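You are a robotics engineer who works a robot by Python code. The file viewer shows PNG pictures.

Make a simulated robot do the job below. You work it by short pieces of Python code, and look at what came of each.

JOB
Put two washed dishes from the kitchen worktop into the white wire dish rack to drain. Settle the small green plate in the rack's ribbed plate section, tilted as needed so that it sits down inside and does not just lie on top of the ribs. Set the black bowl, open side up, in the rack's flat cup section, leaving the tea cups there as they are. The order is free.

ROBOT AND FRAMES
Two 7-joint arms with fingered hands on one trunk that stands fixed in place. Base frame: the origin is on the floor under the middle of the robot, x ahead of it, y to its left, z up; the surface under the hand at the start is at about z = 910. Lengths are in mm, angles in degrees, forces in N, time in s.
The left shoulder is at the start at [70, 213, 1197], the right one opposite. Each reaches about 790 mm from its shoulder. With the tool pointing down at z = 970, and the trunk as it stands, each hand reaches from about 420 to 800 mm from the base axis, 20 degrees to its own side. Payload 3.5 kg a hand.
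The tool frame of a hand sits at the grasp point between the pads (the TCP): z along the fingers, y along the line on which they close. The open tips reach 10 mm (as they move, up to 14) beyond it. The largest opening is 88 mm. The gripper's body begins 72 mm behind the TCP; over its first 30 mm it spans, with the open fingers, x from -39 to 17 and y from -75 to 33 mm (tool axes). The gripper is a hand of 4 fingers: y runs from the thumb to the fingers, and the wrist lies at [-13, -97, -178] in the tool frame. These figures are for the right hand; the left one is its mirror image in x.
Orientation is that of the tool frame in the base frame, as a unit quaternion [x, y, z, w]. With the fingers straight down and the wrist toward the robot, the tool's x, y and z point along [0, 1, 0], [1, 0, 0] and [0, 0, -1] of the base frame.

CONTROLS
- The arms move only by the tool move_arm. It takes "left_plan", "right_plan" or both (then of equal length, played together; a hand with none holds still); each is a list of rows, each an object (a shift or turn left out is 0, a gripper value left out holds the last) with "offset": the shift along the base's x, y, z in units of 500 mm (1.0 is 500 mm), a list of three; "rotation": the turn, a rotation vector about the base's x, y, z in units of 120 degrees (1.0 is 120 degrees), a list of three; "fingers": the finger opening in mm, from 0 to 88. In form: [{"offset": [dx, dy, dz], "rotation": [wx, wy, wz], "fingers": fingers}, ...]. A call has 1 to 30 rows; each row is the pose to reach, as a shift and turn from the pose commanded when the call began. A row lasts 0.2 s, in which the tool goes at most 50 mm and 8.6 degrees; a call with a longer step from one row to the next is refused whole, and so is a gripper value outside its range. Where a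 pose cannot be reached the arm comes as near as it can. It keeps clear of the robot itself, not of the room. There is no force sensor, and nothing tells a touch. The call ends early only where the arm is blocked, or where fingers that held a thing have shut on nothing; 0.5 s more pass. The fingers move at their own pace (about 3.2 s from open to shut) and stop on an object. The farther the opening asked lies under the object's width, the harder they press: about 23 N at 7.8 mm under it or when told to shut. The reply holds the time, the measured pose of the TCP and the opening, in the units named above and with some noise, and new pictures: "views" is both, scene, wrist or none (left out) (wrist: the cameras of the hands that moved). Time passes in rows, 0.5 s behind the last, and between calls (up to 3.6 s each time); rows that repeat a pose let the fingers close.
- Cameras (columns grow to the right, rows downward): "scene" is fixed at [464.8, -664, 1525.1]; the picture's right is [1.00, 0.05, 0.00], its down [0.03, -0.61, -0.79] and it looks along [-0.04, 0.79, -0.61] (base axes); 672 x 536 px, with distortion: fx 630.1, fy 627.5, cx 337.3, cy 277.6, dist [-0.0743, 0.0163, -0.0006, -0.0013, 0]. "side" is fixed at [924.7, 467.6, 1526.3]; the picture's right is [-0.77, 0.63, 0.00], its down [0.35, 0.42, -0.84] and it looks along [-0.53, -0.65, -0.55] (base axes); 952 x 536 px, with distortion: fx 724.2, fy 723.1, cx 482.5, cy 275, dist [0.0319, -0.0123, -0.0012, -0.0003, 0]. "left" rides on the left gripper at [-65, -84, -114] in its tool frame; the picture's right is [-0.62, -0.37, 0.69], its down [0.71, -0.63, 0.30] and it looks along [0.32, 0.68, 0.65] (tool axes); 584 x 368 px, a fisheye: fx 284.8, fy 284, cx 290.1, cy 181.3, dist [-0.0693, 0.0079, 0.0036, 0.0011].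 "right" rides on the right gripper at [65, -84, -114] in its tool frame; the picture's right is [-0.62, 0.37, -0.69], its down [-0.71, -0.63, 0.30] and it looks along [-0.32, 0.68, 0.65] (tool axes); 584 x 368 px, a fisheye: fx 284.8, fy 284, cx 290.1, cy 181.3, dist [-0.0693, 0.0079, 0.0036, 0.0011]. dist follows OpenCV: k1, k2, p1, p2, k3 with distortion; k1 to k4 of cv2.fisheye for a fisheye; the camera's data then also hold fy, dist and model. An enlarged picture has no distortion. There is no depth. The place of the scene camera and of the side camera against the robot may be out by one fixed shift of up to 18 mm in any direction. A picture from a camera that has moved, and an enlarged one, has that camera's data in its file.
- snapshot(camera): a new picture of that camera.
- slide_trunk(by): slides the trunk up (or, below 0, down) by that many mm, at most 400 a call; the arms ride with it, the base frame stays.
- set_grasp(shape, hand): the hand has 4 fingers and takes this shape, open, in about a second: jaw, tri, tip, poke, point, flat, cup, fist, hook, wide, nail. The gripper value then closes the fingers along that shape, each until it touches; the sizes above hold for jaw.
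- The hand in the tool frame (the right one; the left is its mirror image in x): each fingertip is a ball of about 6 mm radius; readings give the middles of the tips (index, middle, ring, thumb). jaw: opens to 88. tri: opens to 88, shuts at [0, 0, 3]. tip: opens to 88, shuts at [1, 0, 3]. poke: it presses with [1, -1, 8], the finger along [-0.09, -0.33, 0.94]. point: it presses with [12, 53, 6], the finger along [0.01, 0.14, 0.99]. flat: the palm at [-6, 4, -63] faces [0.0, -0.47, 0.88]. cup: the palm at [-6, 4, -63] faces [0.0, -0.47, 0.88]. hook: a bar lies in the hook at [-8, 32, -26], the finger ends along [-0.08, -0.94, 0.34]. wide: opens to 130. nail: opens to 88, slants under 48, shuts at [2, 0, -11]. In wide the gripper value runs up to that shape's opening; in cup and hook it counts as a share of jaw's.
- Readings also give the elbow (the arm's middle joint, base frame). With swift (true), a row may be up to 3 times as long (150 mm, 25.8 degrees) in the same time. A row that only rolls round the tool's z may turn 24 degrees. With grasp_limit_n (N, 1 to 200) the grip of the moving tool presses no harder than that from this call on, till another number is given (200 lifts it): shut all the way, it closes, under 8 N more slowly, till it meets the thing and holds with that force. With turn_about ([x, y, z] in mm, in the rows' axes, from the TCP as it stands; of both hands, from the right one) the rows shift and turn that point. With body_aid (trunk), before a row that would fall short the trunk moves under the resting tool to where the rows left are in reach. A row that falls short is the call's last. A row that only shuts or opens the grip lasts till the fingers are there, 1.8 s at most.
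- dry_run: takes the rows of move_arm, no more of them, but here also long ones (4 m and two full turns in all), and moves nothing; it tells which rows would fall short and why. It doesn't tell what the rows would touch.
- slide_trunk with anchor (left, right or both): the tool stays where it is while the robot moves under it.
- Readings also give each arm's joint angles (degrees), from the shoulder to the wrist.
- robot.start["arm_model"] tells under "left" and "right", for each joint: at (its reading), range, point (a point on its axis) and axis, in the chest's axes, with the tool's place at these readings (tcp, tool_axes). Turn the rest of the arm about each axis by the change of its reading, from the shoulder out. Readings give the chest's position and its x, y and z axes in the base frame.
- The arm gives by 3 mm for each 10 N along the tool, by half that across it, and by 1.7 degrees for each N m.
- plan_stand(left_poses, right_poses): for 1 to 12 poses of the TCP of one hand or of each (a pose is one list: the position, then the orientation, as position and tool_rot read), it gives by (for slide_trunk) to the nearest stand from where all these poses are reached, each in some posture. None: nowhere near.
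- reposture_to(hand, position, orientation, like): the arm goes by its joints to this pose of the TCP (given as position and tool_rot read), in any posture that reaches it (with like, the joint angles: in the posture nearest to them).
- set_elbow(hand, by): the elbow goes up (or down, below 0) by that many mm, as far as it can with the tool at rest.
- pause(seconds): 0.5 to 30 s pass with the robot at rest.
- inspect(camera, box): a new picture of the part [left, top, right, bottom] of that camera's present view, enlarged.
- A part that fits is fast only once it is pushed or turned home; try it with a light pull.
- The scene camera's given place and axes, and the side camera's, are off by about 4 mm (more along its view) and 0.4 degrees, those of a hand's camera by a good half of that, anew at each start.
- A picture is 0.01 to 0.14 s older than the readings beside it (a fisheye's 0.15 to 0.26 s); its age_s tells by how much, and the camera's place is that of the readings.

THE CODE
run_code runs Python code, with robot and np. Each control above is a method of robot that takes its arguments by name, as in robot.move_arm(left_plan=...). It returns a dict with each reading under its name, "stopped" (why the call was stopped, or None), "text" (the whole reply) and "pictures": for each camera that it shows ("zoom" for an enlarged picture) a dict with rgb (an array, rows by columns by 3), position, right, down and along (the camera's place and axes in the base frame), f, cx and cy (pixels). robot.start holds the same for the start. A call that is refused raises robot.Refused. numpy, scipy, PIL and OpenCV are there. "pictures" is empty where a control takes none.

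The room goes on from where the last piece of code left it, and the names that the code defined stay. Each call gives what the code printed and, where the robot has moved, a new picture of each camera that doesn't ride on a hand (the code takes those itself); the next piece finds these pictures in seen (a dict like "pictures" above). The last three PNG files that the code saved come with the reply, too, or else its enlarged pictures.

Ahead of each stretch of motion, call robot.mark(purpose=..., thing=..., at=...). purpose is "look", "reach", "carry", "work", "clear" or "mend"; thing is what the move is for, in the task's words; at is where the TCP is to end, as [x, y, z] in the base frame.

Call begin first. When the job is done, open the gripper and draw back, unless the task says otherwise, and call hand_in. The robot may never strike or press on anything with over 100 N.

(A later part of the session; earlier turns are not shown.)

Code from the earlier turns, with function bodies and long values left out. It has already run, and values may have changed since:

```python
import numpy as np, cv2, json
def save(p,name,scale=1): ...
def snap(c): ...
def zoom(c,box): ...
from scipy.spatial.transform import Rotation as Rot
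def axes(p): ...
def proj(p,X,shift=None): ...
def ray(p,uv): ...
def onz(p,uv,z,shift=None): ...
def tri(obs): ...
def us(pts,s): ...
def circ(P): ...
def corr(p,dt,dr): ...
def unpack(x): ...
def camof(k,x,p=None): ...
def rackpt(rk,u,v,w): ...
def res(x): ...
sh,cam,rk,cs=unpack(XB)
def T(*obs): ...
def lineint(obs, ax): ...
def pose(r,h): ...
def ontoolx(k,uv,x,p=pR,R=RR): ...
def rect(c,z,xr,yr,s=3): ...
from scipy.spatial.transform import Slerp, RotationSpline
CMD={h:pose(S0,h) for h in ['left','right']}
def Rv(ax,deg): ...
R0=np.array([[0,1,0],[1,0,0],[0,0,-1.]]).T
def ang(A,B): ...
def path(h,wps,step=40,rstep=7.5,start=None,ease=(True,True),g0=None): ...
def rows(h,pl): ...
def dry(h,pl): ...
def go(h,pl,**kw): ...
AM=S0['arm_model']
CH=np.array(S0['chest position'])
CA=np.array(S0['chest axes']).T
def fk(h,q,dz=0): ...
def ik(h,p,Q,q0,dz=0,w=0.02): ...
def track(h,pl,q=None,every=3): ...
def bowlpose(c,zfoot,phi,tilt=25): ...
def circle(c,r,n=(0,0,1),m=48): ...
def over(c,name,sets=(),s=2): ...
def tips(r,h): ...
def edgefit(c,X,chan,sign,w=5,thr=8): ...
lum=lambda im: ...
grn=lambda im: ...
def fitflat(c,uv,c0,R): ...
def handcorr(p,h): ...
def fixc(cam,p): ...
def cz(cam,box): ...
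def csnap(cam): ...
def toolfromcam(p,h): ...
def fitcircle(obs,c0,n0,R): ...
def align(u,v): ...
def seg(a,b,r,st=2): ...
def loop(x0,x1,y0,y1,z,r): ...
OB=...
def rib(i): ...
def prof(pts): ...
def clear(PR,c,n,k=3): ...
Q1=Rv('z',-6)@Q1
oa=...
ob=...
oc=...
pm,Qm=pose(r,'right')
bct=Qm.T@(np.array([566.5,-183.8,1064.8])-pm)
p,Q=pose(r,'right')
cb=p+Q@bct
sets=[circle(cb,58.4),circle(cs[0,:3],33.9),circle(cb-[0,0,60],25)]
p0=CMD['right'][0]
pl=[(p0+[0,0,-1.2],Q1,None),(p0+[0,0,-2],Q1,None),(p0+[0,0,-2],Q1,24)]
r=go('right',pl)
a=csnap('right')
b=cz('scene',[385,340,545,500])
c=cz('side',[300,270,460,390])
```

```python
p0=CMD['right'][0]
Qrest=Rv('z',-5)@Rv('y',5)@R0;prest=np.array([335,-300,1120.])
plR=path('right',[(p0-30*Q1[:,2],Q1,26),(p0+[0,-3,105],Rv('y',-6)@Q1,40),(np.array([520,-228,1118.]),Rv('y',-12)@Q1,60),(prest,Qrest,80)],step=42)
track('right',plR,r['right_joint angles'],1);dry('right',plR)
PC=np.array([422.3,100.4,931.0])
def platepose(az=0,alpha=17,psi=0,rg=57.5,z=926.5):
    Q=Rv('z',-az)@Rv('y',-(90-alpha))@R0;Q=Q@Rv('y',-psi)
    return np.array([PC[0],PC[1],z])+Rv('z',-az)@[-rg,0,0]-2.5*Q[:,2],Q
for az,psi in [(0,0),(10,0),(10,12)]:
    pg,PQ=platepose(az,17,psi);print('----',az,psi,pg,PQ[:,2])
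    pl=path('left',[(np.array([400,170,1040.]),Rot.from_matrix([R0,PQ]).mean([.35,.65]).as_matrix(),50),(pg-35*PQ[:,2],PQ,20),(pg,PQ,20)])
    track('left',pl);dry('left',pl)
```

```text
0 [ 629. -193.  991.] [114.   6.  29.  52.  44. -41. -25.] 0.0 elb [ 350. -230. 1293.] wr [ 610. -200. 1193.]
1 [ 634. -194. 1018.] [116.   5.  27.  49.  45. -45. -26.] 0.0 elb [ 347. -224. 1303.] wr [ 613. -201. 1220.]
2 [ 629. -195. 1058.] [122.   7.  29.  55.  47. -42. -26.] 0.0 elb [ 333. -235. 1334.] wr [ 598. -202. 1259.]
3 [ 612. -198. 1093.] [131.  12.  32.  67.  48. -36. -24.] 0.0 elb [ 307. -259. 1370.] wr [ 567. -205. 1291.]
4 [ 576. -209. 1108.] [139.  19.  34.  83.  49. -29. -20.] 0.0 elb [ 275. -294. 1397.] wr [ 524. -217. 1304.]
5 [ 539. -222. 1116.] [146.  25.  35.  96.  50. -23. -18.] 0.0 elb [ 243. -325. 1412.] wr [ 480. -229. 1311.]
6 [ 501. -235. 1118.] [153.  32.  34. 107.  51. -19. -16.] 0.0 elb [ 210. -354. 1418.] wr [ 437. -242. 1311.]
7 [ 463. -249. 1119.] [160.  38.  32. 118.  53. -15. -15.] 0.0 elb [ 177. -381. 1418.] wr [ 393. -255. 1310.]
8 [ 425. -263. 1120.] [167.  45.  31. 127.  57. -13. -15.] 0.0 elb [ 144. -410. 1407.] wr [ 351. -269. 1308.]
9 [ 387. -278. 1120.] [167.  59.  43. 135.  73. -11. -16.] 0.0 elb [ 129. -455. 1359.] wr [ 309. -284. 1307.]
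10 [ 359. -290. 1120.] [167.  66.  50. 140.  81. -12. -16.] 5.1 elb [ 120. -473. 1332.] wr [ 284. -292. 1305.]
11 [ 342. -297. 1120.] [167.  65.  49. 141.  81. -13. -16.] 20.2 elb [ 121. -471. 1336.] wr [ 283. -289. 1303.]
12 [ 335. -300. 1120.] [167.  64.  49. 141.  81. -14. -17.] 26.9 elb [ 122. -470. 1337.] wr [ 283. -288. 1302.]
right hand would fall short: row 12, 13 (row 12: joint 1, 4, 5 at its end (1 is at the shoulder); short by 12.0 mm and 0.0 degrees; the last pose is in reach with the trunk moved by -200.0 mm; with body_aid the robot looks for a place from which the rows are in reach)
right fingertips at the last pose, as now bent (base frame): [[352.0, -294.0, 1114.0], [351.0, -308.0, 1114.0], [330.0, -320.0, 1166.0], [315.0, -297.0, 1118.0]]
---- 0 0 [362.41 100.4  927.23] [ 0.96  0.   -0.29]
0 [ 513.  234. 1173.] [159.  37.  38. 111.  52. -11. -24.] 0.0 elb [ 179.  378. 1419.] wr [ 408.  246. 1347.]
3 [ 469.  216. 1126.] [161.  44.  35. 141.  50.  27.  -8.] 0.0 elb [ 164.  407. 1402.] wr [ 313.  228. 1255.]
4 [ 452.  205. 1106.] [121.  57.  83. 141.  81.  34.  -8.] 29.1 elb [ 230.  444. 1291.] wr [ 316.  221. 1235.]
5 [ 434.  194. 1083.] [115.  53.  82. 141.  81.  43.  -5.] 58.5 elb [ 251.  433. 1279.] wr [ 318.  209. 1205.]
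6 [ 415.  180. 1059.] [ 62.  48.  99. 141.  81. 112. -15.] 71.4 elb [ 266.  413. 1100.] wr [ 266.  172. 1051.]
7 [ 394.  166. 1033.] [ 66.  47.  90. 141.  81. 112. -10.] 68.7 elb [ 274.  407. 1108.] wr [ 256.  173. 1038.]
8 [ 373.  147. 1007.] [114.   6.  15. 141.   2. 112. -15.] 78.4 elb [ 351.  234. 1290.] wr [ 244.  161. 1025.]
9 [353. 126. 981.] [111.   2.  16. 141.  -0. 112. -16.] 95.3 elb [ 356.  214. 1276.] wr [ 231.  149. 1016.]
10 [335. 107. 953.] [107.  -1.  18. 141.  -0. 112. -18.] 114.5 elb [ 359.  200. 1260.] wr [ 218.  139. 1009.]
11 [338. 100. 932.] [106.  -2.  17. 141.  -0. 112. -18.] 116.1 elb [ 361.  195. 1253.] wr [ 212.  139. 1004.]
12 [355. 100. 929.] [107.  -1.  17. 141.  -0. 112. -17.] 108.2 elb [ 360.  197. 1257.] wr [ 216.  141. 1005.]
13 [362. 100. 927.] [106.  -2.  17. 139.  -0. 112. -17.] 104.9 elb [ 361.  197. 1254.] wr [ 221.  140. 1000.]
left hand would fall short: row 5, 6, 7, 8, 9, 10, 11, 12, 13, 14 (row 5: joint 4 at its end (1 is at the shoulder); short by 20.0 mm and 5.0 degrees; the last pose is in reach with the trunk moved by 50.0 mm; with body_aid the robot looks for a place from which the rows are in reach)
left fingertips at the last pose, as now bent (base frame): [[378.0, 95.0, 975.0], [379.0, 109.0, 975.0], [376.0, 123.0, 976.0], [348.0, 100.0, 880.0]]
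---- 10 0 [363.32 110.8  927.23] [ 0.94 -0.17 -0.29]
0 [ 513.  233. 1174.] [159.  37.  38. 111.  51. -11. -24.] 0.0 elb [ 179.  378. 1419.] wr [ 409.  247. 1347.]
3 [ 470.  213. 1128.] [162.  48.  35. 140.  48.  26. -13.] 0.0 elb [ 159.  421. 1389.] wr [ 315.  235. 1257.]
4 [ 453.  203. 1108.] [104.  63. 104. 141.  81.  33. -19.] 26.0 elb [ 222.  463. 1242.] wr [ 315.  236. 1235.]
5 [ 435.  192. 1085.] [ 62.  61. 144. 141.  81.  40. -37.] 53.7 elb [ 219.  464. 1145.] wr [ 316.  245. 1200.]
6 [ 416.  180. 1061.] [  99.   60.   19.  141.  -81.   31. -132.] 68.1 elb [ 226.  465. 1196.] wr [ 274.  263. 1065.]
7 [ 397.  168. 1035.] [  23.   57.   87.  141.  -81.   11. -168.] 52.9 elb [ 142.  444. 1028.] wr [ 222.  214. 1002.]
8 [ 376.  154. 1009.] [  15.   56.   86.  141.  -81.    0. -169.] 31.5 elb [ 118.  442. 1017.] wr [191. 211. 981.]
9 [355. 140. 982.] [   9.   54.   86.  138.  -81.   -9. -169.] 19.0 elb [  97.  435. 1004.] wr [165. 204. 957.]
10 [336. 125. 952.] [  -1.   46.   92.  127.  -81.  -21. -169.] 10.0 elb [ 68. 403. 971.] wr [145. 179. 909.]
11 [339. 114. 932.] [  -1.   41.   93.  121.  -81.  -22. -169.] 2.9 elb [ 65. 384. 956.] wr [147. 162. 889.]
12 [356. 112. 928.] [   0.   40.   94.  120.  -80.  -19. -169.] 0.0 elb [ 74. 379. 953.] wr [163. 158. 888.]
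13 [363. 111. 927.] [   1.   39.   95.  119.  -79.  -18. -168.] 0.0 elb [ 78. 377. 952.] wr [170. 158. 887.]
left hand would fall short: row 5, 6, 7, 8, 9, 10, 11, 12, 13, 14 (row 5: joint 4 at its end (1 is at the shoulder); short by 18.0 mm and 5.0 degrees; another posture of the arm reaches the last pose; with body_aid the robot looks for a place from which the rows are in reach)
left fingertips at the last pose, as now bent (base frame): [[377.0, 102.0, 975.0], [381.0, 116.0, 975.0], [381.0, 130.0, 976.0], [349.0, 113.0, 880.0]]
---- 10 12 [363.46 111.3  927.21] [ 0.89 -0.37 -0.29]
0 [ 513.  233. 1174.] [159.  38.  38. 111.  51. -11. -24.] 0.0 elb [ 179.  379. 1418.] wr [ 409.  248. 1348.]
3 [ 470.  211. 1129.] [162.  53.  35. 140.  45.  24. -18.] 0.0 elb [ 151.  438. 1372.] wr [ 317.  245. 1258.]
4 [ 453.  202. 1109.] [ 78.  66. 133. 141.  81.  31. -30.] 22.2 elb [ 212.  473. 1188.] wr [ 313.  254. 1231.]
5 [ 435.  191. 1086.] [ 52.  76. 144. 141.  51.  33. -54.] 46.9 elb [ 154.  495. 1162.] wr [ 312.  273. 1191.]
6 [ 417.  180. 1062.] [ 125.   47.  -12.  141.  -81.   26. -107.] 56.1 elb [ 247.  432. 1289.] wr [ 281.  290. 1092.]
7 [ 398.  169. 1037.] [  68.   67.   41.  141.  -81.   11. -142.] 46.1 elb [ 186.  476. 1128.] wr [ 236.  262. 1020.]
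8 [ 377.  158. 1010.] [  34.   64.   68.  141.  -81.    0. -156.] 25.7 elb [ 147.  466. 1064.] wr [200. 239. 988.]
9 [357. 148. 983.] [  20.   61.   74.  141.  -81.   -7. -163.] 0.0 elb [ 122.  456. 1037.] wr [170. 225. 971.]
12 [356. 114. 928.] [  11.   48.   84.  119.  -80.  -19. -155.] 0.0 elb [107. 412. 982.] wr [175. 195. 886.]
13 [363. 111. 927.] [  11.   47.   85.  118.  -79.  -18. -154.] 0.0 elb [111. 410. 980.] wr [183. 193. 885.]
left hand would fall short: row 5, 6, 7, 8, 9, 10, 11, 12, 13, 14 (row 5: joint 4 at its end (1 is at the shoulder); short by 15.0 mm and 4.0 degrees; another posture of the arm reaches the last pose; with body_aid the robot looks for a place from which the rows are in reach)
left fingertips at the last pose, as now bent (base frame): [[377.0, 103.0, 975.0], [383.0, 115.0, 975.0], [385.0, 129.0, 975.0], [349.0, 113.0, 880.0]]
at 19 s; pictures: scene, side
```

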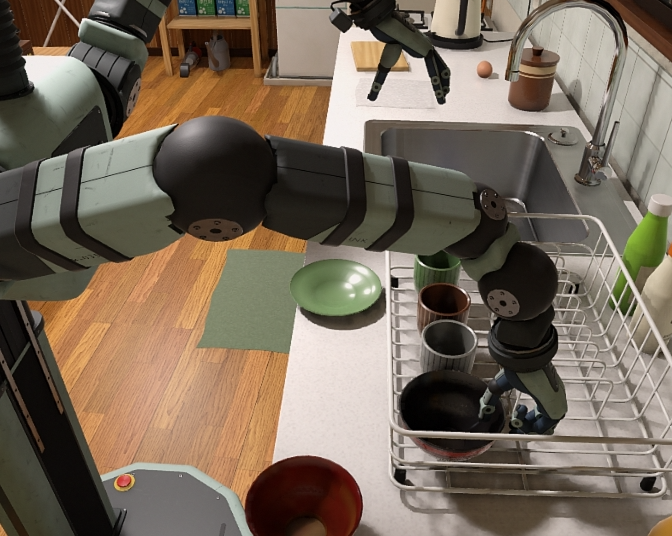

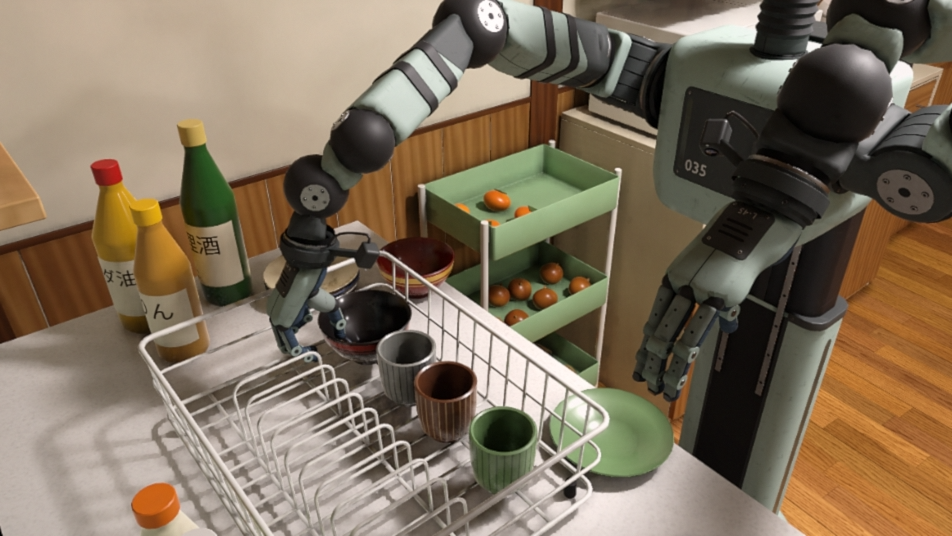

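```python
Qrest=Rv('y',-16)@Q1;prest=np.array([560,-235,1125.])
plR=path('right',[(p0-30*Q1[:,2],Q1,26),(p0+[-4,-6,105],Rv('y',-7)@Q1,40),(prest,Qrest,60)],step=40)
dry('right',plR)
robot.mark(purpose='clear',thing='black bowl',at=prest.tolist())
r=go('right',plR)
b=cz('scene',[0,80,260,400]);over(b,'b.png',[],1.5)
c=cz('side',[620,20,920,400]);over(c,'c.png',[],1.3)
```

```text
every row is in reach
right fingertips at the last pose, as now bent (base frame): [[577.0, -229.0, 1119.0], [576.0, -243.0, 1118.0], [556.0, -256.0, 1171.0], [540.0, -231.0, 1124.0]]
stopped None | pos [ 559.6 -233.9 1123.4] err [-0.4  1.1 -1.6] [0.  0.  0.1] gap 57.5 
 tips [[7.0, 35.9, 2.9], [-6.9, 34.8, 3.0], [-21.4, -5.2, -47.6], [-0.4, -36.7, 1.9]] 
 joints [145.0, 29.0, 37.4, 94.5, 51.4, -17.9, -21.2] elbow [240.9, -342.1, 1402.9] chest [3.6, 0.5, 1199.0]
at 22 s; pictures: scene, side, b.png, c.png
```

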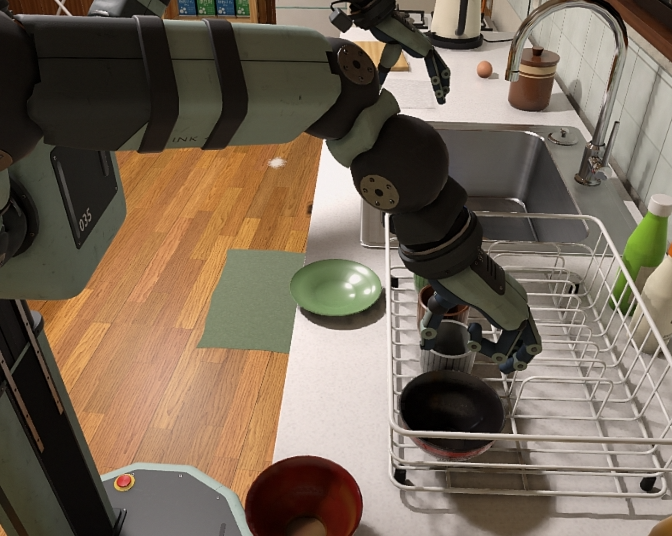

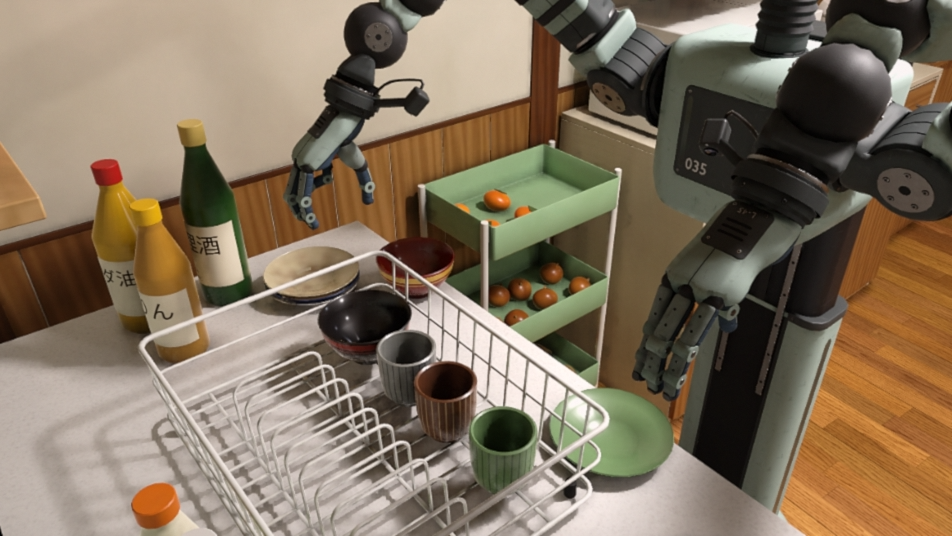

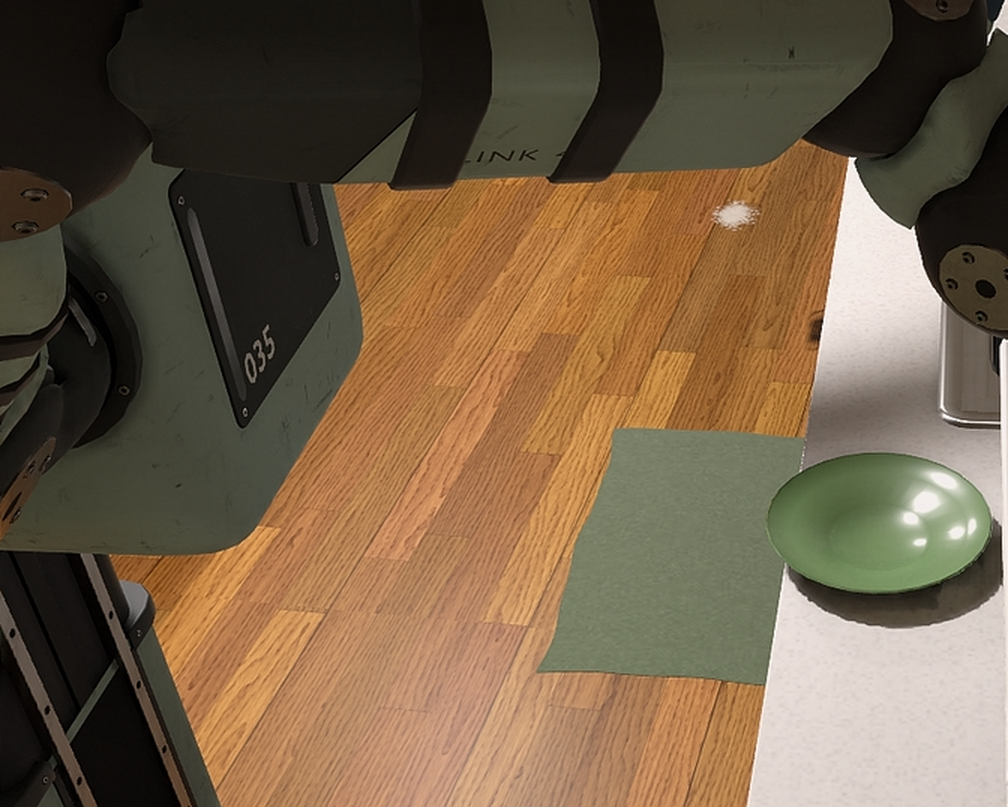

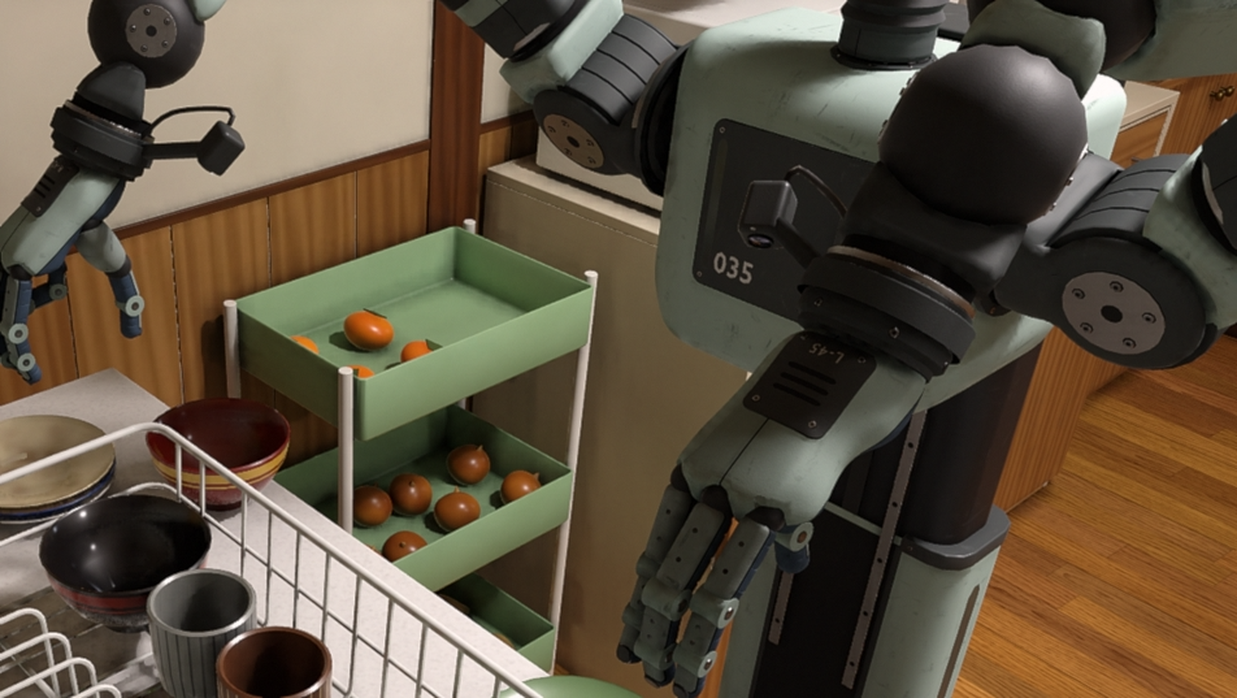

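```python
print(tri([(b,us((245,412),1.5)),(c,us((698,273),1.3))]),tri([(b,us((181,200),1.5)),(c,us((722,129),1.3))]))
def onx(p,uv,x):
    d=ray(p,uv);o=np.array(p['position']);return o+d*((x-o[0])/d[:,0])[:,None]
def ony(p,uv,y):
    d=ray(p,uv);o=np.array(p['position']);return o+d*((y-o[1])/d[:,1])[:,None]
print(onx(c,us([(700,350),(740,368)],1.3),150),onx(b,us([(310,440)],1.5),150))
print(tri([(b,us((140,632),1.5)),(c,us((897,541),1.3))]))
print(fk('right',r['right_joint angles'])[0],r['right_position'])
def rotm(a,th):
    K=np.array([[0,-a[2],a[1]],[a[2],0,-a[0]],[-a[1],a[0],0]]);return np.eye(3)+np.sin(th)*K+(1-np.cos(th))*K@K
MD={h:dict(P=np.array(AM[h]['point']),A=np.array(AM[h]['axis'])/np.linalg.norm(AM[h]['axis'],axis=1,keepdims=True),at=np.array(AM[h]['at']),rg=np.array(AM[h]['range']),tcp=np.array(AM[h]['tcp']),T=Rot.from_matrix(np.array(AM[h]['tool_axes']).T).as_matrix()) for h in AM}
CAo=Rot.from_matrix(CA).as_matrix()
def fkj(h,q,dz=0):
    m=MD[h];R=CAo.copy();t=CH+[0,0,dz];pts=np.zeros((7,3));ax=np.zeros((7,3))
    for i in range(7):
        p=m['P'][i];pts[i]=R@p+t;ax[i]=R@m['A'][i];Ri=rotm(m['A'][i],np.radians(q[i]-m['at'][i]));t=R@(p-Ri@p)+t;R=R@Ri
    p=R@m['tcp']+t;J=np.vstack([np.cross(ax,p-pts).T,200*ax.T]);return p,R@m['T'],pts,J
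def ikf(h,p,Q,q,dz=0,it=60):
    rg=MD[h]['rg'];q=np.array(q,float)
    for _ in range(it):
        a,B,pts,J=fkj(h,q,dz);e=np.r_[p-a,200*Rot.from_matrix(Q@B.T).as_rotvec()]
        if np.linalg.norm(e)<.05: break
        d=np.degrees(J.T@np.linalg.solve(J@J.T+100*np.eye(6),e));d*=min(1,25/np.abs(d).max());q=np.clip(q+d,rg[:,0],rg[:,1])
    return q,np.linalg.norm(e),pts
def margin(h,q): rg=MD[h]['rg'];return np.minimum(q-rg[:,0],rg[:,1]-q).min()
rng=np.random.default_rng(0)
def sols(h,p,Q,dz=0,n=60):
    rg=MD[h]['rg'];o=[]
    for _ in range(n):
        q,e,pts=ikf(h,p,Q,rng.uniform(rg[:,0],rg[:,1]),dz)
        if e<.5 and all(np.abs(q-x[0]).max()>14 for x in o): o.append((q,pts))
    return sorted(o,key=lambda x:x[0][0])
def show(h,p,Q,dz=0,n=60):
    for q,pts in sols(h,p,Q,dz,n): print('  ',q.round(0),'m',round(margin(h,q)),'elb',pts[3].round(0),'w5',pts[4].round(0),'w6',pts[5].round(0))
pg,PQ=platepose(8,17,0)
print('A left');show('left',pg,PQ)
print('A left +60');show('left',pg,PQ,60)
print('B left');show('left',pg,PQ@Rv('z',180))
print('A right');show('right',*platepose(-8,17,0))
pg2,PQ2=platepose(-8,17,0);print('B right');show('right',pg2,PQ2@Rv('z',180))
```

```text
(array([ 132.19,  -66.28, 1112.69]), [0.3, 0.3]) (array([ 131.56,  -65.94, 1222.29]), [0.0, 0.0])
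[[ 150.    -41.86 1063.58]
 [ 150.     -5.72 1063.47]] [[ 150.    -47.32 1084.1 ]]
(array([-47.41,  54.52, 852.43]), [1.0, 1.0])
[ 556.39 -233.89 1125.54] [559.6, -233.9, 1123.4]
A left
   [   4.   37.   91.  118.  -84.  -17. -170.] m 0 elb [ 88. 369. 947.] w5 [ 96. 155. 882.] w6 [168. 149. 887.]
   [ 170.  144.  -70.  120.  -69.  -21. -172.] m 0 elb [ 35. 363. 945.] w5 [ 96. 155. 888.] w6 [168. 149. 887.]
A left +60
   [  -0.   32.   96.  101.  -84.  -21. -157.] m 0 elb [ 72. 344. 992.] w5 [ 96. 149. 885.] w6 [168. 149. 887.]
B left
A right
   [-38. -21. 147. 101.   5. -37. 142.] m 0 elb [-75. -93. 969.] w5 [107.  16. 899.] w6 [168.  52. 887.]
   [-27. -10. 131. 100. -24. -35. 155.] m 13 elb [ -45. -140.  935.] w5 [103.  25. 902.] w6 [168.  52. 887.]
   [-14.  -3. 114.  97. -52. -29. 167.] m 5 elb [   9. -170.  911.] w5 [ 99.  34. 898.] w6 [168.  52. 887.]
B right
   [ 30.  -1. 105. 117.  11. 112.  78.] m 3 elb [ 225. -182.  947.] w5 [ 235.   20. 1042.] w6 [ 221.   85. 1072.]
at 22 s; pictures: none, as the robot has not moved
```

```python
def boxd(P,lo,hi):
    d=np.maximum(np.array(lo)-P,P-np.array(hi));return np.linalg.norm(np.maximum(d,0),axis=1)+np.minimum(d.max(1),0)
def armsph(pts): return np.vstack([seg(pts[3],pts[4],46,25),seg(pts[4],pts[5],42,25),[[*pts[3],55]]])
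def handsph(h,p,Q):
    sx=1 if h=='right' else -1
    L=np.vstack([seg((-13,-97,-178),(-13,-60,-128),38,15),np.c_[circle((-13,-50,-115),33,(0,.6,.8),12),np.full(12,8)],[[68,-92,-122,24]],seg((68,-92,-122),(10,-60,-120),8,10),seg((0,-27,-72),(0,-27,-50),15,6),seg((-22,-30,-100),(-22,20,-75),16,10),seg((0,-30,-100),(0,20,-75),16,10),seg((7,30,-68),(7,32,-28),9,6),seg((-8,30,-68),(-8,36,-25),9,6),seg((-28,26,-70),(-24,15,-35),9,6)])
    L[:,0]*=sx;return np.c_[p+L[:,:3]@Q.T,L[:,3]]
def bodyclear(S,dz): return min((boxd(S[:,:3],[-100,-105,1090+dz],[112,105,1250+dz])-20-S[:,3]).min(),(boxd(S[:,:3],[-170,-85,0],[-45,85,1100+dz])-S[:,3]).min())
def topclear(S): return (boxd(S[:,:3],[365.6,-600,0],[1000,1500,910])-S[:,3]).min()
import time;t0=time.time()
for h,opt,lst in [('left','A',[(15,0,17),(15,15,17),(15,30,17),(25,0,25),(25,15,25),(35,0,30),(35,15,30),(50,0,35),(70,0,40)]),('left','B',[(15,15,17),(15,30,17),(25,30,10)])]:
  for az,psi,al in lst:
    for dz in [0,65]:
        p,Q=platepose(az,al,psi)
        if opt=='B':Q=Q@Rv('z',180)
        H=handsph(h,p,Q);S=[(margin(h,q),q,pts,bodyclear(np.vstack([armsph(pts),H]),dz)) for q,pts in sols(h,p,Q,dz,30)]
        S=[s for s in S if s[3]>10]
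        if S:
            m,q,pts,bc_=max(S,key=lambda s:s[0]);print(h,opt,az,psi,al,dz,'n',len(S),'m',round(m),q.round(0),'elb',pts[3].round(0),'body',round(bc_),'top',round(topclear(H)))
        else: print(h,opt,az,psi,al,dz,'none')
print(time.time()-t0)
```

```text
left A 15 0 17 0 n 4 m 6 [  -9.   42.  111.  121.  -64.  -21. -166.] elb [ 42. 392. 964.] body 138 top 39
left A 15 0 17 65 n 3 m 15 [ -13.   35.  118.  104.  -62.  -30. -157.] elb [  24.  359. 1009.] body 133 top 39
left A 15 15 17 0 n 5 m 10 [ 156.  137.  -41.  120.  -35.  -29. -155.] elb [ -2. 402. 981.] body 177 top 33
left A 15 15 17 65 n 4 m 15 [ -18.   39.  132.  104.  -42.  -37. -148.] elb [  13.  381. 1026.] body 183 top 33
left A 15 30 17 0 n 6 m 12 [ 156.  135.  -29.  116.  -18.  -37. -143.] elb [  3. 410. 987.] body 195 top 27
left A 15 30 17 65 n 4 m 10 [  17.   48.   84.   93.  -74.  -33. -119.] elb [ 130.  412. 1052.] body 232 top 27
left A 25 0 25 0 n 4 m 15 [   8.   57.   93.  126.  -66.  -11. -157.] elb [  98.  445. 1016.] body 161 top 36
left A 25 0 25 65 n 3 m 10 [ 160.  137.  -48.  113.  -40.  -24. -157.] elb [   8.  398. 1040.] body 183 top 36
left A 25 15 25 0 n 7 m 22 [  15.   64.   91.  122.  -57.  -18. -137.] elb [ 111.  466. 1049.] body 175 top 29
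left A 25 15 25 65 n 4 m 13 [ -16.   49.  134.  109.  -32.  -31. -142.] elb [  31.  422. 1057.] body 224 top 29
left A 35 0 30 0 n 6 m 15 [ 150.  128.  -25.  129.  -19.  -14. -152.] elb [  -3.  437. 1018.] body 171 top 28
left A 35 0 30 65 n 4 m 18 [  24.   58.   76.  111.  -66.  -14. -139.] elb [ 136.  449. 1096.] body 223 top 28
left A 35 15 30 0 n 9 m 23 [  28.   71.   85.  121.  -48.  -20. -126.] elb [ 125.  483. 1089.] body 183 top 20
left A 35 15 30 65 n 6 m 36 [   5.   61.  110.  108.  -39.  -29. -129.] elb [  95.  459. 1100.] body 236 top 20
left A 50 0 35 0 n 3 m 22 [  59.   73.   55.  122.  -48.  -16. -128.] elb [ 153.  489. 1129.] body 192 top 15
left A 50 0 35 65 n 5 m 34 [  10.   66.  110.  110.  -32.  -26. -134.] elb [ 104.  472. 1123.] body 242 top 15
left A 70 0 40 0 n 5 m 35 [  93.   62.   24.  108.  -49.  -32. -109.] elb [ 218.  469. 1180.] body 245 top 13
left A 70 0 40 65 n 6 m 46 [  46.   67.   81.   98.  -23.  -41. -123.] elb [ 169.  473. 1162.] body 284 top 13
left B 15 15 17 0 none
left B 15 15 17 65 n 6 m 5 [ 26.  59. 119. 139.  41.  54.  95.] elb [ 158.  452. 1112.] body 110 top 21
left B 15 30 17 0 none
left B 15 30 17 65 n 5 m 9 [107.   9. -12. 135. -55.  33.  98.] elb [ 356.  266. 1318.] body 151 top 15
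left B 25 30 10 0 n 8 m 4 [ 24.  74. 134. 140.  41.  17.  78.] elb [ 129.  491. 1114.] body 164 top 3
left B 25 30 10 65 n 7 m 14 [106.  30.  -4. 130. -44.  20.  79.] elb [ 322.  363. 1305.] body 184 top 3
6.523089170455933
at 22 s; pictures: none, as the robot has not moved
```

```python
def placeR(az,beta,theta):
    # rotation of the plate from lying to standing, face to +y, leaning back by theta
    return Rv('x',theta)@Rv('y',az+beta)@Rv('x',-90)
def slotc(i,theta,zb=934.):
    n=np.array([0,np.cos(np.radians(theta)),np.sin(np.radians(theta))]);up=np.array([0,-n[2],n[1]]);yi=-144.3+30.11*i
    lo=n@[0,yi-6.33,1007.4]+23.0;hi=n@[0,yi+30.11-2.03,956]-1.8;d=(lo+hi)/2
    yb=(d-n[2]*zb)/n[1];return np.array([702,yb,zb])+69.7*up,n,up,hi-lo
def trackf(h,pl,q,dz=0,every=2):
    for i,(p,Q,g) in enumerate(pl):
        q,e,pts=ikf(h,p,Q,q,dz)
        if every and (i%every==0 or i==len(pl)-1 or e>1):
            H=np.vstack([handsph(h,p,Q),armsph(pts)]);ob=np.vstack(list(OB.values()));D=np.linalg.norm(H[:,None,:3]-ob[None,::2,:3],axis=2)-H[:,3:4]-ob[None,::2,3]
            print(i,p.round(0),q.round(0),'m',round(margin(h,q)),'e',round(e,1),'elb',pts[3].round(0),'wr',pts[5].round(0),'body',round(bodyclear(H,dz)),'top',round(topclear(H)),'rack',round(D.min()))
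    return q
az,psi,al=28,12,25
pg,PQ=platepose(az,al,psi);hz=PQ[:,2]*[1,1,0];hz/=np.linalg.norm(hz);ppre=pg-35*hz+[0,0,4]
print(pg,ppre);show('left',ppre,PQ)
Rp=placeR(az,50,4);cS,nS,upS,cl=slotc(6,4);print(cS,cl)
pP=cS+Rp@(pg-PC);QP=Rp@PQ;print(pP,QP,ang(QP,PQ));show('left',pP,QP)
q0=np.array(r['left_joint angles']);qg=ikf('left',ppre,PQ,[25,65,85,125,-55,-15,-135])[0];print(qg)
for s in np.linspace(0,1,11):
    p,Q,pts,_=fkj('left',q0+(qg-q0)*s);print(round(s,1),p.round(0),Q[:,2],Q[:,1],pts[3].round(0))
```

```text
[369.82 128.89 927.53] [343.48 151.95 931.53]
   [ -31.   60.  147.  126.  -32.  -27. -143.] m 0 elb [   8.  461. 1049.] w5 [128. 316. 929.] w6 [193. 288. 916.]
   [ -30.   -3. -147.  124.   64.  -22. -163.] m 0 elb [-59. 213. 931.] w5 [134. 327. 928.] w6 [193. 288. 916.]
   [ -20.  -14. -132.  122.   84.  -17. -166.] m 0 elb [-13. 160. 918.] w5 [134. 329. 922.] w6 [193. 288. 916.]
   [  27.   69.   72.  124.  -67.  -22. -136.] m 17 elb [ 120.  478. 1077.] w5 [128. 317. 922.] w6 [193. 288. 916.]
   [  50.   62.   40.  123.  -83.  -18. -134.] m 1 elb [ 174.  464. 1081.] w5 [128. 320. 917.] w6 [193. 288. 916.]
   [ 137.  147.    1.  126.    9.  -28. -152.] m 0 elb [-77. 374. 997.] w5 [131. 319. 933.] w6 [193. 288. 916.]
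   [ 142.  127.  -20.  126.  -21.  -28. -145.] m 18 elb [ -22.  443. 1036.] w5 [129. 316. 931.] w6 [193. 288. 916.]
   [ 163.  113.  -53.  125.  -45.  -25. -140.] m 7 elb [  46.  475. 1061.] w5 [128. 316. 927.] w6 [193. 288. 916.]
[ 702.     56.33 1003.53] 5.9406962189925
[ 663.22   49.71 1048.59] [[-0.63  0.27  0.73]
 [-0.03  0.93 -0.37]
 [-0.78 -0.26 -0.57]] 110.7269205073804
   [ 56.   8. 133.  86.   6.  95. -36.] m 14 elb [ 326.  235. 1050.] w5 [ 464.   82. 1137.] w6 [ 499.   26. 1166.]
   [ 56.   7. 138.  85.  26.  95. -21.] m 9 elb [ 328.  230. 1052.] w5 [ 473.   92. 1151.] w6 [ 499.   26. 1166.]
   [ 57.   9. 126.  86. -19.  95. -55.] m 20 elb [ 328.  234. 1053.] w5 [ 458.   66. 1122.] w6 [ 499.   26. 1166.]
   [ 62.   3. 116.  76. -68.  95. -95.] m 16 elb [ 336.  202. 1069.] w5 [ 460.   20. 1106.] w6 [ 499.   26. 1166.]
   [  62.   -1.  117.   70.  -83.   93. -110.] m 1 elb [ 337.  180. 1073.] w5 [ 465.    0. 1108.] w6 [ 499.   26. 1166.]
   [98.  6. 85. 71. 82. 43. 71.] m 2 elb [ 364.  216. 1237.] w5 [ 485.   29. 1237.] w6 [ 499.   26. 1166.]
   [118.  -4.  49.  78.  63.  16.  90.] m 19 elb [ 339.  172. 1317.] w5 [ 460.    9. 1224.] w6 [ 499.   26. 1166.]
   [130. -23.  18.  84.  35.  -2. 113.] m 0 elb [ 292.   89. 1351.] w5 [ 444.    8. 1209.] w6 [ 499.   26. 1166.]
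[  18.11   69.81   82.29  124.23  -63.2   -22.42 -136.67]
0.0 [ 515.  235. 1181.] [ 0. -0. -1.] [1. 0. 0.] [ 182.  371. 1422.]
0.1 [ 506.  173. 1100.] [-0.13 -0.07 -0.99] [ 0.94 -0.34 -0.09] [ 227.  384. 1382.]
0.2 [ 479.  117. 1039.] [-0.22 -0.18 -0.96] [ 0.79 -0.61 -0.07] [ 259.  397. 1334.]
0.3 [445.  70. 999.] [-0.27 -0.32 -0.91] [ 0.64 -0.76  0.07] [ 276.  409. 1281.]
0.4 [413.  36. 977.] [-0.29 -0.48 -0.83] [ 0.53 -0.8   0.28] [ 279.  421. 1227.]
0.5 [389.  16. 967.] [-0.24 -0.65 -0.72] [ 0.48 -0.73  0.49] [ 268.  433. 1178.]
0.6 [375.  13. 964.] [-0.13 -0.79 -0.6 ] [ 0.46 -0.59  0.67] [ 245.  443. 1136.]
0.7 [367.  26. 961.] [ 0.04 -0.87 -0.49] [ 0.45 -0.42  0.79] [ 215.  454. 1103.]
0.8 [363.  56. 954.] [ 0.26 -0.87 -0.42] [ 0.43 -0.29  0.86] [ 179.  463. 1082.]
0.9 [357.  99. 943.] [ 0.49 -0.78 -0.4 ] [ 0.4  -0.21  0.89] [ 141.  472. 1073.]
1.0 [343. 152. 932.] [ 0.69 -0.6  -0.41] [ 0.37 -0.2   0.91] [ 106.  480. 1075.]
at 22 s; pictures: none, as the robot has not moved
```

```python
def sl(A,B,s): return Slerp([0,1],Rot.from_matrix([A,B]))(s).as_matrix()
def reach(pg,PQ,ppre,k=0):
    if k==0: w=[(np.array([470,215,1100.]),sl(R0,PQ,.25),70),(np.array([385,180,1000.]),sl(R0,PQ,.65),40),(ppre,PQ,20)]
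    if k==1: w=[(np.array([470,205,1085.]),Rv('z',-25)@sl(R0,PQ,.08),70),(np.array([390,165,990.]),Rv('z',-22)@sl(R0,PQ,.5),40),(ppre,PQ,20)]
    if k==2: w=[(np.array([460,190,1085.]),Rv('z',-35)@sl(R0,PQ,.08),70),(np.array([385,150,990.]),Rv('z',-38)@sl(R0,PQ,.5),40),(ppre,PQ,20)]
    return path('left',w,step=42,rstep=8)
def carry(pg,PQ,Rp,cS):
    def W(c,s): Rr=sl(np.eye(3),Rp,s);return (np.array(c,float)+Rr@(pg-PC),Rr@PQ)
    return path('left',[W(PC+[-12,0,45],0),W(PC+[-10,0,140],.3),W([480,85,1130],.7),W([650,cS[1],1125],.95),W(cS+[0,-7,90],1),W(cS,1)],start=(pg,PQ),step=40,rstep=7.5)
for k in range(3):
    pl=reach(pg,PQ,ppre,k);print('== reach',k,len(pl));q=trackf('left',pl+[(pg,PQ,20)],q0);dry('left',pl+[(pg,PQ,20)])
    for nm,Rp in [('shake',placeR(az,45,4)),('prone',Rv('y',40-az)@Rv('x',90))]:
        pc=carry(pg,PQ,Rp,cS);print('  --',nm,len(pc))
        if k==1: trackf('left',pc,qg,every=3)
        dry('left',pl+[(pg,PQ,20)]+pc[2::2]+[pc[-1]])
```

```text
rack 129
4 [ 354.  119. 1046.] [  19.   68.   84.  144.  -68.   -0. -149.] m 0 e 63.2 elb [ 112.  474. 1066.] wr [190. 238. 995.] body 48 top 132 rack 134
5 [ 354.  115. 1062.] [  17.   63.   85.  144.  -74.    4. -154.] m 0 e 98.5 elb [ 113.  462. 1044.] wr [186. 225. 991.] body 34 top 148 rack 139
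6 [ 354.  111. 1079.] [  14.   56.   86.  144.  -79.    7. -163.] m 0 e 133.4 elb [ 114.  441. 1014.] wr [182. 205. 990.] body 32 top 158 rack 145
7 [ 358.  106. 1096.] [   9.   44.   93.  144.  -84.   12. -172.] m 0 e 151.7 elb [106. 395. 967.] wr [184. 168. 995.] body 25 top 159 rack 150
8 [ 366.  102. 1113.] [   0.   21.  105.  144.  -84.   17. -172.] m 0 e 132.7 elb [ 78. 291. 912.] wr [ 188.  106. 1023.] body 13 top 168 rack 152
9 [ 378.   97. 1128.] [  -3.   -6.  113.  144.  -84.   21. -172.] m 0 e 131.5 elb [ 65. 156. 907.] wr [ 202.   56. 1080.] body -42 top 193 rack 152
10 [ 393.   91. 1141.] [  -2.  -23.  119.  144.  -84.   22. -172.] m 0 e 139.8 elb [ 76.  74. 936.] wr [ 221.   45. 1127.] body -40 top 219 rack 150
11 [ 411.   85. 1151.] [   5.  -23.  127.  144.  -84.   26. -172.] m 0 e 111.8 elb [110.  76. 938.] wr [ 246.   65. 1138.] body -16 top 202 rack 145
12 [ 434.   78. 1156.] [  14.  -23.  135.  144.  -84.   29. -172.] m 0 e 103.4 elb [154.  78. 947.] wr [ 268.   88. 1161.] body 12 top 160 rack 137
13 [ 471.   71. 1160.] [  25.  -23.  143.  144.  -84.   32. -172.] m 0 e 141.8 elb [201.  81. 967.] wr [ 284.  112. 1192.] body 41 top 119 rack 122
14 [ 509.   64. 1162.] [  34.  -23.  147.  135.  -84.   33. -172.] m 0 e 151.4 elb [237.  83. 991.] wr [ 318.  101. 1218.] body 73 top 97 rack 113
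15 [ 548.   58. 1163.] [  43.  -23.  147.  117.  -84.   36. -172.] m 0 e 131.9 elb [ 268.   83. 1020.] wr [ 366.   60. 1240.] body 96 top 92 rack 115
16 [ 587.   52. 1164.] [  52.  -23.  147.   98.  -84.   42. -172.] m 0 e 130.5 elb [ 295.   83. 1055.] wr [ 415.   24. 1257.] body 111 top 107 rack 127
17 [ 626.   47. 1160.] [  61.  -23.  147.   78.  -84.   50. -172.] m 0 e 135.1 elb [ 314.   83. 1090.] wr [ 462.   -0. 1262.] body 127 top 132 rack 131
18 [ 658.   43. 1139.] [  64.  -23.  147.   68.  -84.   62. -154.] m 0 e 90.6 elb [ 319.   83. 1103.] wr [ 488.   -7. 1251.] body 132 top 143 rack 114
19 [ 659.   44. 1100.] [  57.  -22.  147.   71.  -84.   59. -148.] m 0 e 63.9 elb [ 306.   86. 1071.] wr [ 485.   -1. 1209.] body 120 top 117 rack 81
20 [ 659.   47. 1070.] [  52.  -20.  147.   73.  -84.   58. -142.] m 0 e 35.3 elb [ 298.   95. 1049.] wr [ 486.   12. 1177.] body 115 top 100 rack 52
21 [ 659.   49. 1053.] [  49.  -19.  147.   74.  -84.   58. -138.] m 0 e 16.4 elb [ 293.  102. 1037.] wr [ 486.   21. 1157.] body 113 top 91 rack 35
22 [ 659.   50. 1045.] [  48.  -18.  147.   75.  -84.   58. -137.] m 0 e 7.7 elb [ 290.  105. 1031.] wr [ 486.   25. 1148.] body 113 top 88 rack 27
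left hand would fall short: row 18, 19, 20, 21, 22, 23, 24, 25, 26, 27, 28 (row 18: joint 4 at its end (1 is at the shoulder); short by 32.0 mm and 12.0 degrees; another posture of the arm reaches the last pose; with body_aid the robot looks for a place from which the rows are in reach)
left fingertips at the last pose, as now bent (base frame): [[677.0, 94.0, 1038.0], [671.0, 94.0, 1026.0], [661.0, 95.0, 1016.0], [644.0, 3.0, 1057.0]]
  -- prone 21
0 [365. 129. 941.] [  21.   67.   84.  125.  -60.  -17. -138.] m 19 e 0.0 elb [ 119.  472. 1064.] wr [215. 265. 925.] body 165 top 37 rack 121
3 [ 359.  129. 1037.] [  32.   85.   88.  144.  -45.    0. -145.] m 0 e 48.9 elb [  97.  504. 1152.] wr [ 222.  286. 1032.] body 87 top 125 rack 130
4 [ 360.  129. 1060.] [  38.   94.   93.  144.  -35.    8. -140.] m 0 e 103.5 elb [  77.  509. 1191.] wr [ 240.  311. 1065.] body 77 top 151 rack 138
5 [ 361.  129. 1081.] [  45.  102.  102.  144.  -21.   14. -129.] m 0 e 148.9 elb [  50.  507. 1226.] wr [ 255.  333. 1113.] body 75 top 176 rack 148
6 [ 366.  128. 1102.] [  52.  105.  118.  144.   -1.   18. -110.] m 0 e 167.0 elb [  37.  504. 1240.] wr [ 271.  336. 1175.] body 78 top 201 rack 156
7 [ 376.  124. 1122.] [ 57.  92. 140. 144.  31.  19. -88.] m 0 e 132.7 elb [  90.  508. 1211.] wr [ 288.  300. 1229.] body 85 top 224 rack 162
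8 [ 390.  118. 1140.] [ 73.  68. 146. 144.  66.  14. -73.] m 0 e 72.7 elb [ 198.  480. 1185.] wr [ 294.  251. 1266.] body 95 top 244 rack 165
9 [ 409.  111. 1154.] [ 86.  54. 141. 144.  81.  11. -71.] m 0 e 22.3 elb [ 258.  442. 1207.] wr [ 291.  211. 1284.] body 109 top 261 rack 165
12 [ 507.   84. 1163.] [103.  36. 116. 115.  84.  14. -94.] m 0 e 0.0 elb [ 315.  364. 1267.] wr [ 383.  137. 1314.] body 200 top 261 rack 135
15 [ 623.   59. 1159.] [ 106.   17.  105.   73.   78.   15. -124.] m 6 e 0.0 elb [ 346.  271. 1287.] wr [ 504.   82. 1321.] body 215 top 249 rack 154
18 [ 657.   56. 1068.] [  97.   15.   99.   68.   67.   20. -132.] m 17 e 0.0 elb [ 359.  261. 1240.] wr [ 538.   72. 1232.] body 217 top 156 rack 61
20 [ 657.   60. 1042.] [  95.   16.   98.   70.   64.   22. -132.] m 20 e 0.0 elb [ 360.  268. 1225.] wr [ 538.   75. 1206.] body 222 top 131 rack 35
left hand would fall short: row 18, 19, 20, 21, 22, 23, 24, 25, 26, 27 (row 18: joint 4 at its end (1 is at the shoulder); short by 46.0 mm and 14.0 degrees; another posture of the arm reaches the last pose; with body_aid the robot looks for a place from which the rows are in reach)
left fingertips at the last pose, as now bent (base frame): [[669.0, 15.0, 1026.0], [680.0, 16.0, 1033.0], [690.0, 16.0, 1044.0], [640.0, 105.0, 1056.0]]
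== reach 2 17
0 [ 515.  233. 1174.] [158.  37.  38. 108.  51. -15. -27.] m 12 e 0.0 elb [ 184.  375. 1419.] wr [ 420.  250. 1352.] body 239 top 280 rack 170
2 [ 501.  220. 1148.] [157.  43.  37. 113.  44. -14. -38.] m 13 e 0.0 elb [ 180.  400. 1400.] wr [ 410.  260. 1325.] body 240 top 254 rack 139
4 [ 476.  201. 1109.] [155.  51.  35. 120.  36. -11. -51.] m 15 e 0.0 elb [ 176.  431. 1369.] wr [ 394.  270. 1281.] body 219 top 216 rack 96
6 [ 438.  175. 1055.] [150.  63.  31. 130.  26.  -5. -67.] m 14 e 0.0 elb [ 166.  468. 1313.] wr [ 363.  281. 1211.] body 184 top 167 rack 49
8 [ 404.  156. 1014.] [140.  77.  25. 134.  12.  -4. -89.] m 10 e 0.0 elb [ 139.  498. 1240.] wr [ 330.  301. 1135.] body 162 top 124 rack 58
10 [372. 150. 973.] [ 124.   84.   16.  133.  -13.  -11. -110.] m 11 e 0.0 elb [ 116.  505. 1196.] wr [ 289.  319. 1048.] body 154 top 72 rack 94
12 [353. 150. 947.] [  89.   73.   18.  130.  -55.  -15. -123.] m 14 e 0.0 elb [ 165.  492. 1170.] wr [240. 316. 977.] body 160 top 50 rack 124
14 [345. 151. 934.] [  62.   62.   28.  124.  -81.  -16. -131.] m 3 e 0.0 elb [ 191.  467. 1106.] wr [204. 297. 930.] body 169 top 47 rack 139
16 [343. 152. 932.] [  51.   62.   39.  122.  -84.  -17. -134.] m 0 e 0.0 elb [ 177.  463. 1081.] wr [193. 288. 916.] body 172 top 45 rack 144
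17 [370. 129. 928.] [  52.   56.   42.  120.  -83.  -12. -133.] m 1 e 0.0 elb [ 198.  448. 1071.] wr [220. 265. 912.] body 178 top 27 rack 117
every row is in reach
left fingertips at the last pose, as now bent (base frame): [[385.0, 113.0, 973.0], [395.0, 123.0, 972.0], [402.0, 136.0, 972.0], [351.0, 138.0, 883.0]]
  -- shake 23
left hand would fall short: row 20, 21, 22, 23, 24, 25, 26, 27, 28, 29, 30 (row 20: joint 4 at its end (1 is at the shoulder); short by 32.0 mm and 12.0 degrees; another posture of the arm reaches the last pose; with body_aid the robot looks for a place from which the rows are in reach)
left fingertips at the last pose, as now bent (base frame): [[677.0, 94.0, 1038.0], [671.0, 94.0, 1026.0], [661.0, 95.0, 1016.0], [644.0, 3.0, 1057.0]]
  -- prone 21
left hand would fall short: row 20, 21, 22, 23, 24, 25, 26 (row 20: joint 4 at its end (1 is at the shoulder); short by 46.0 mm and 14.0 degrees; another posture of the arm reaches the last pose; with body_aid the robot looks for a place from which the rows are in reach)
left fingertips at the last pose, as now bent (base frame): [[669.0, 15.0, 1026.0], [680.0, 16.0, 1033.0], [690.0, 16.0, 1044.0], [640.0, 105.0, 1056.0]]
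at 22 s; pictures: scene, side
```

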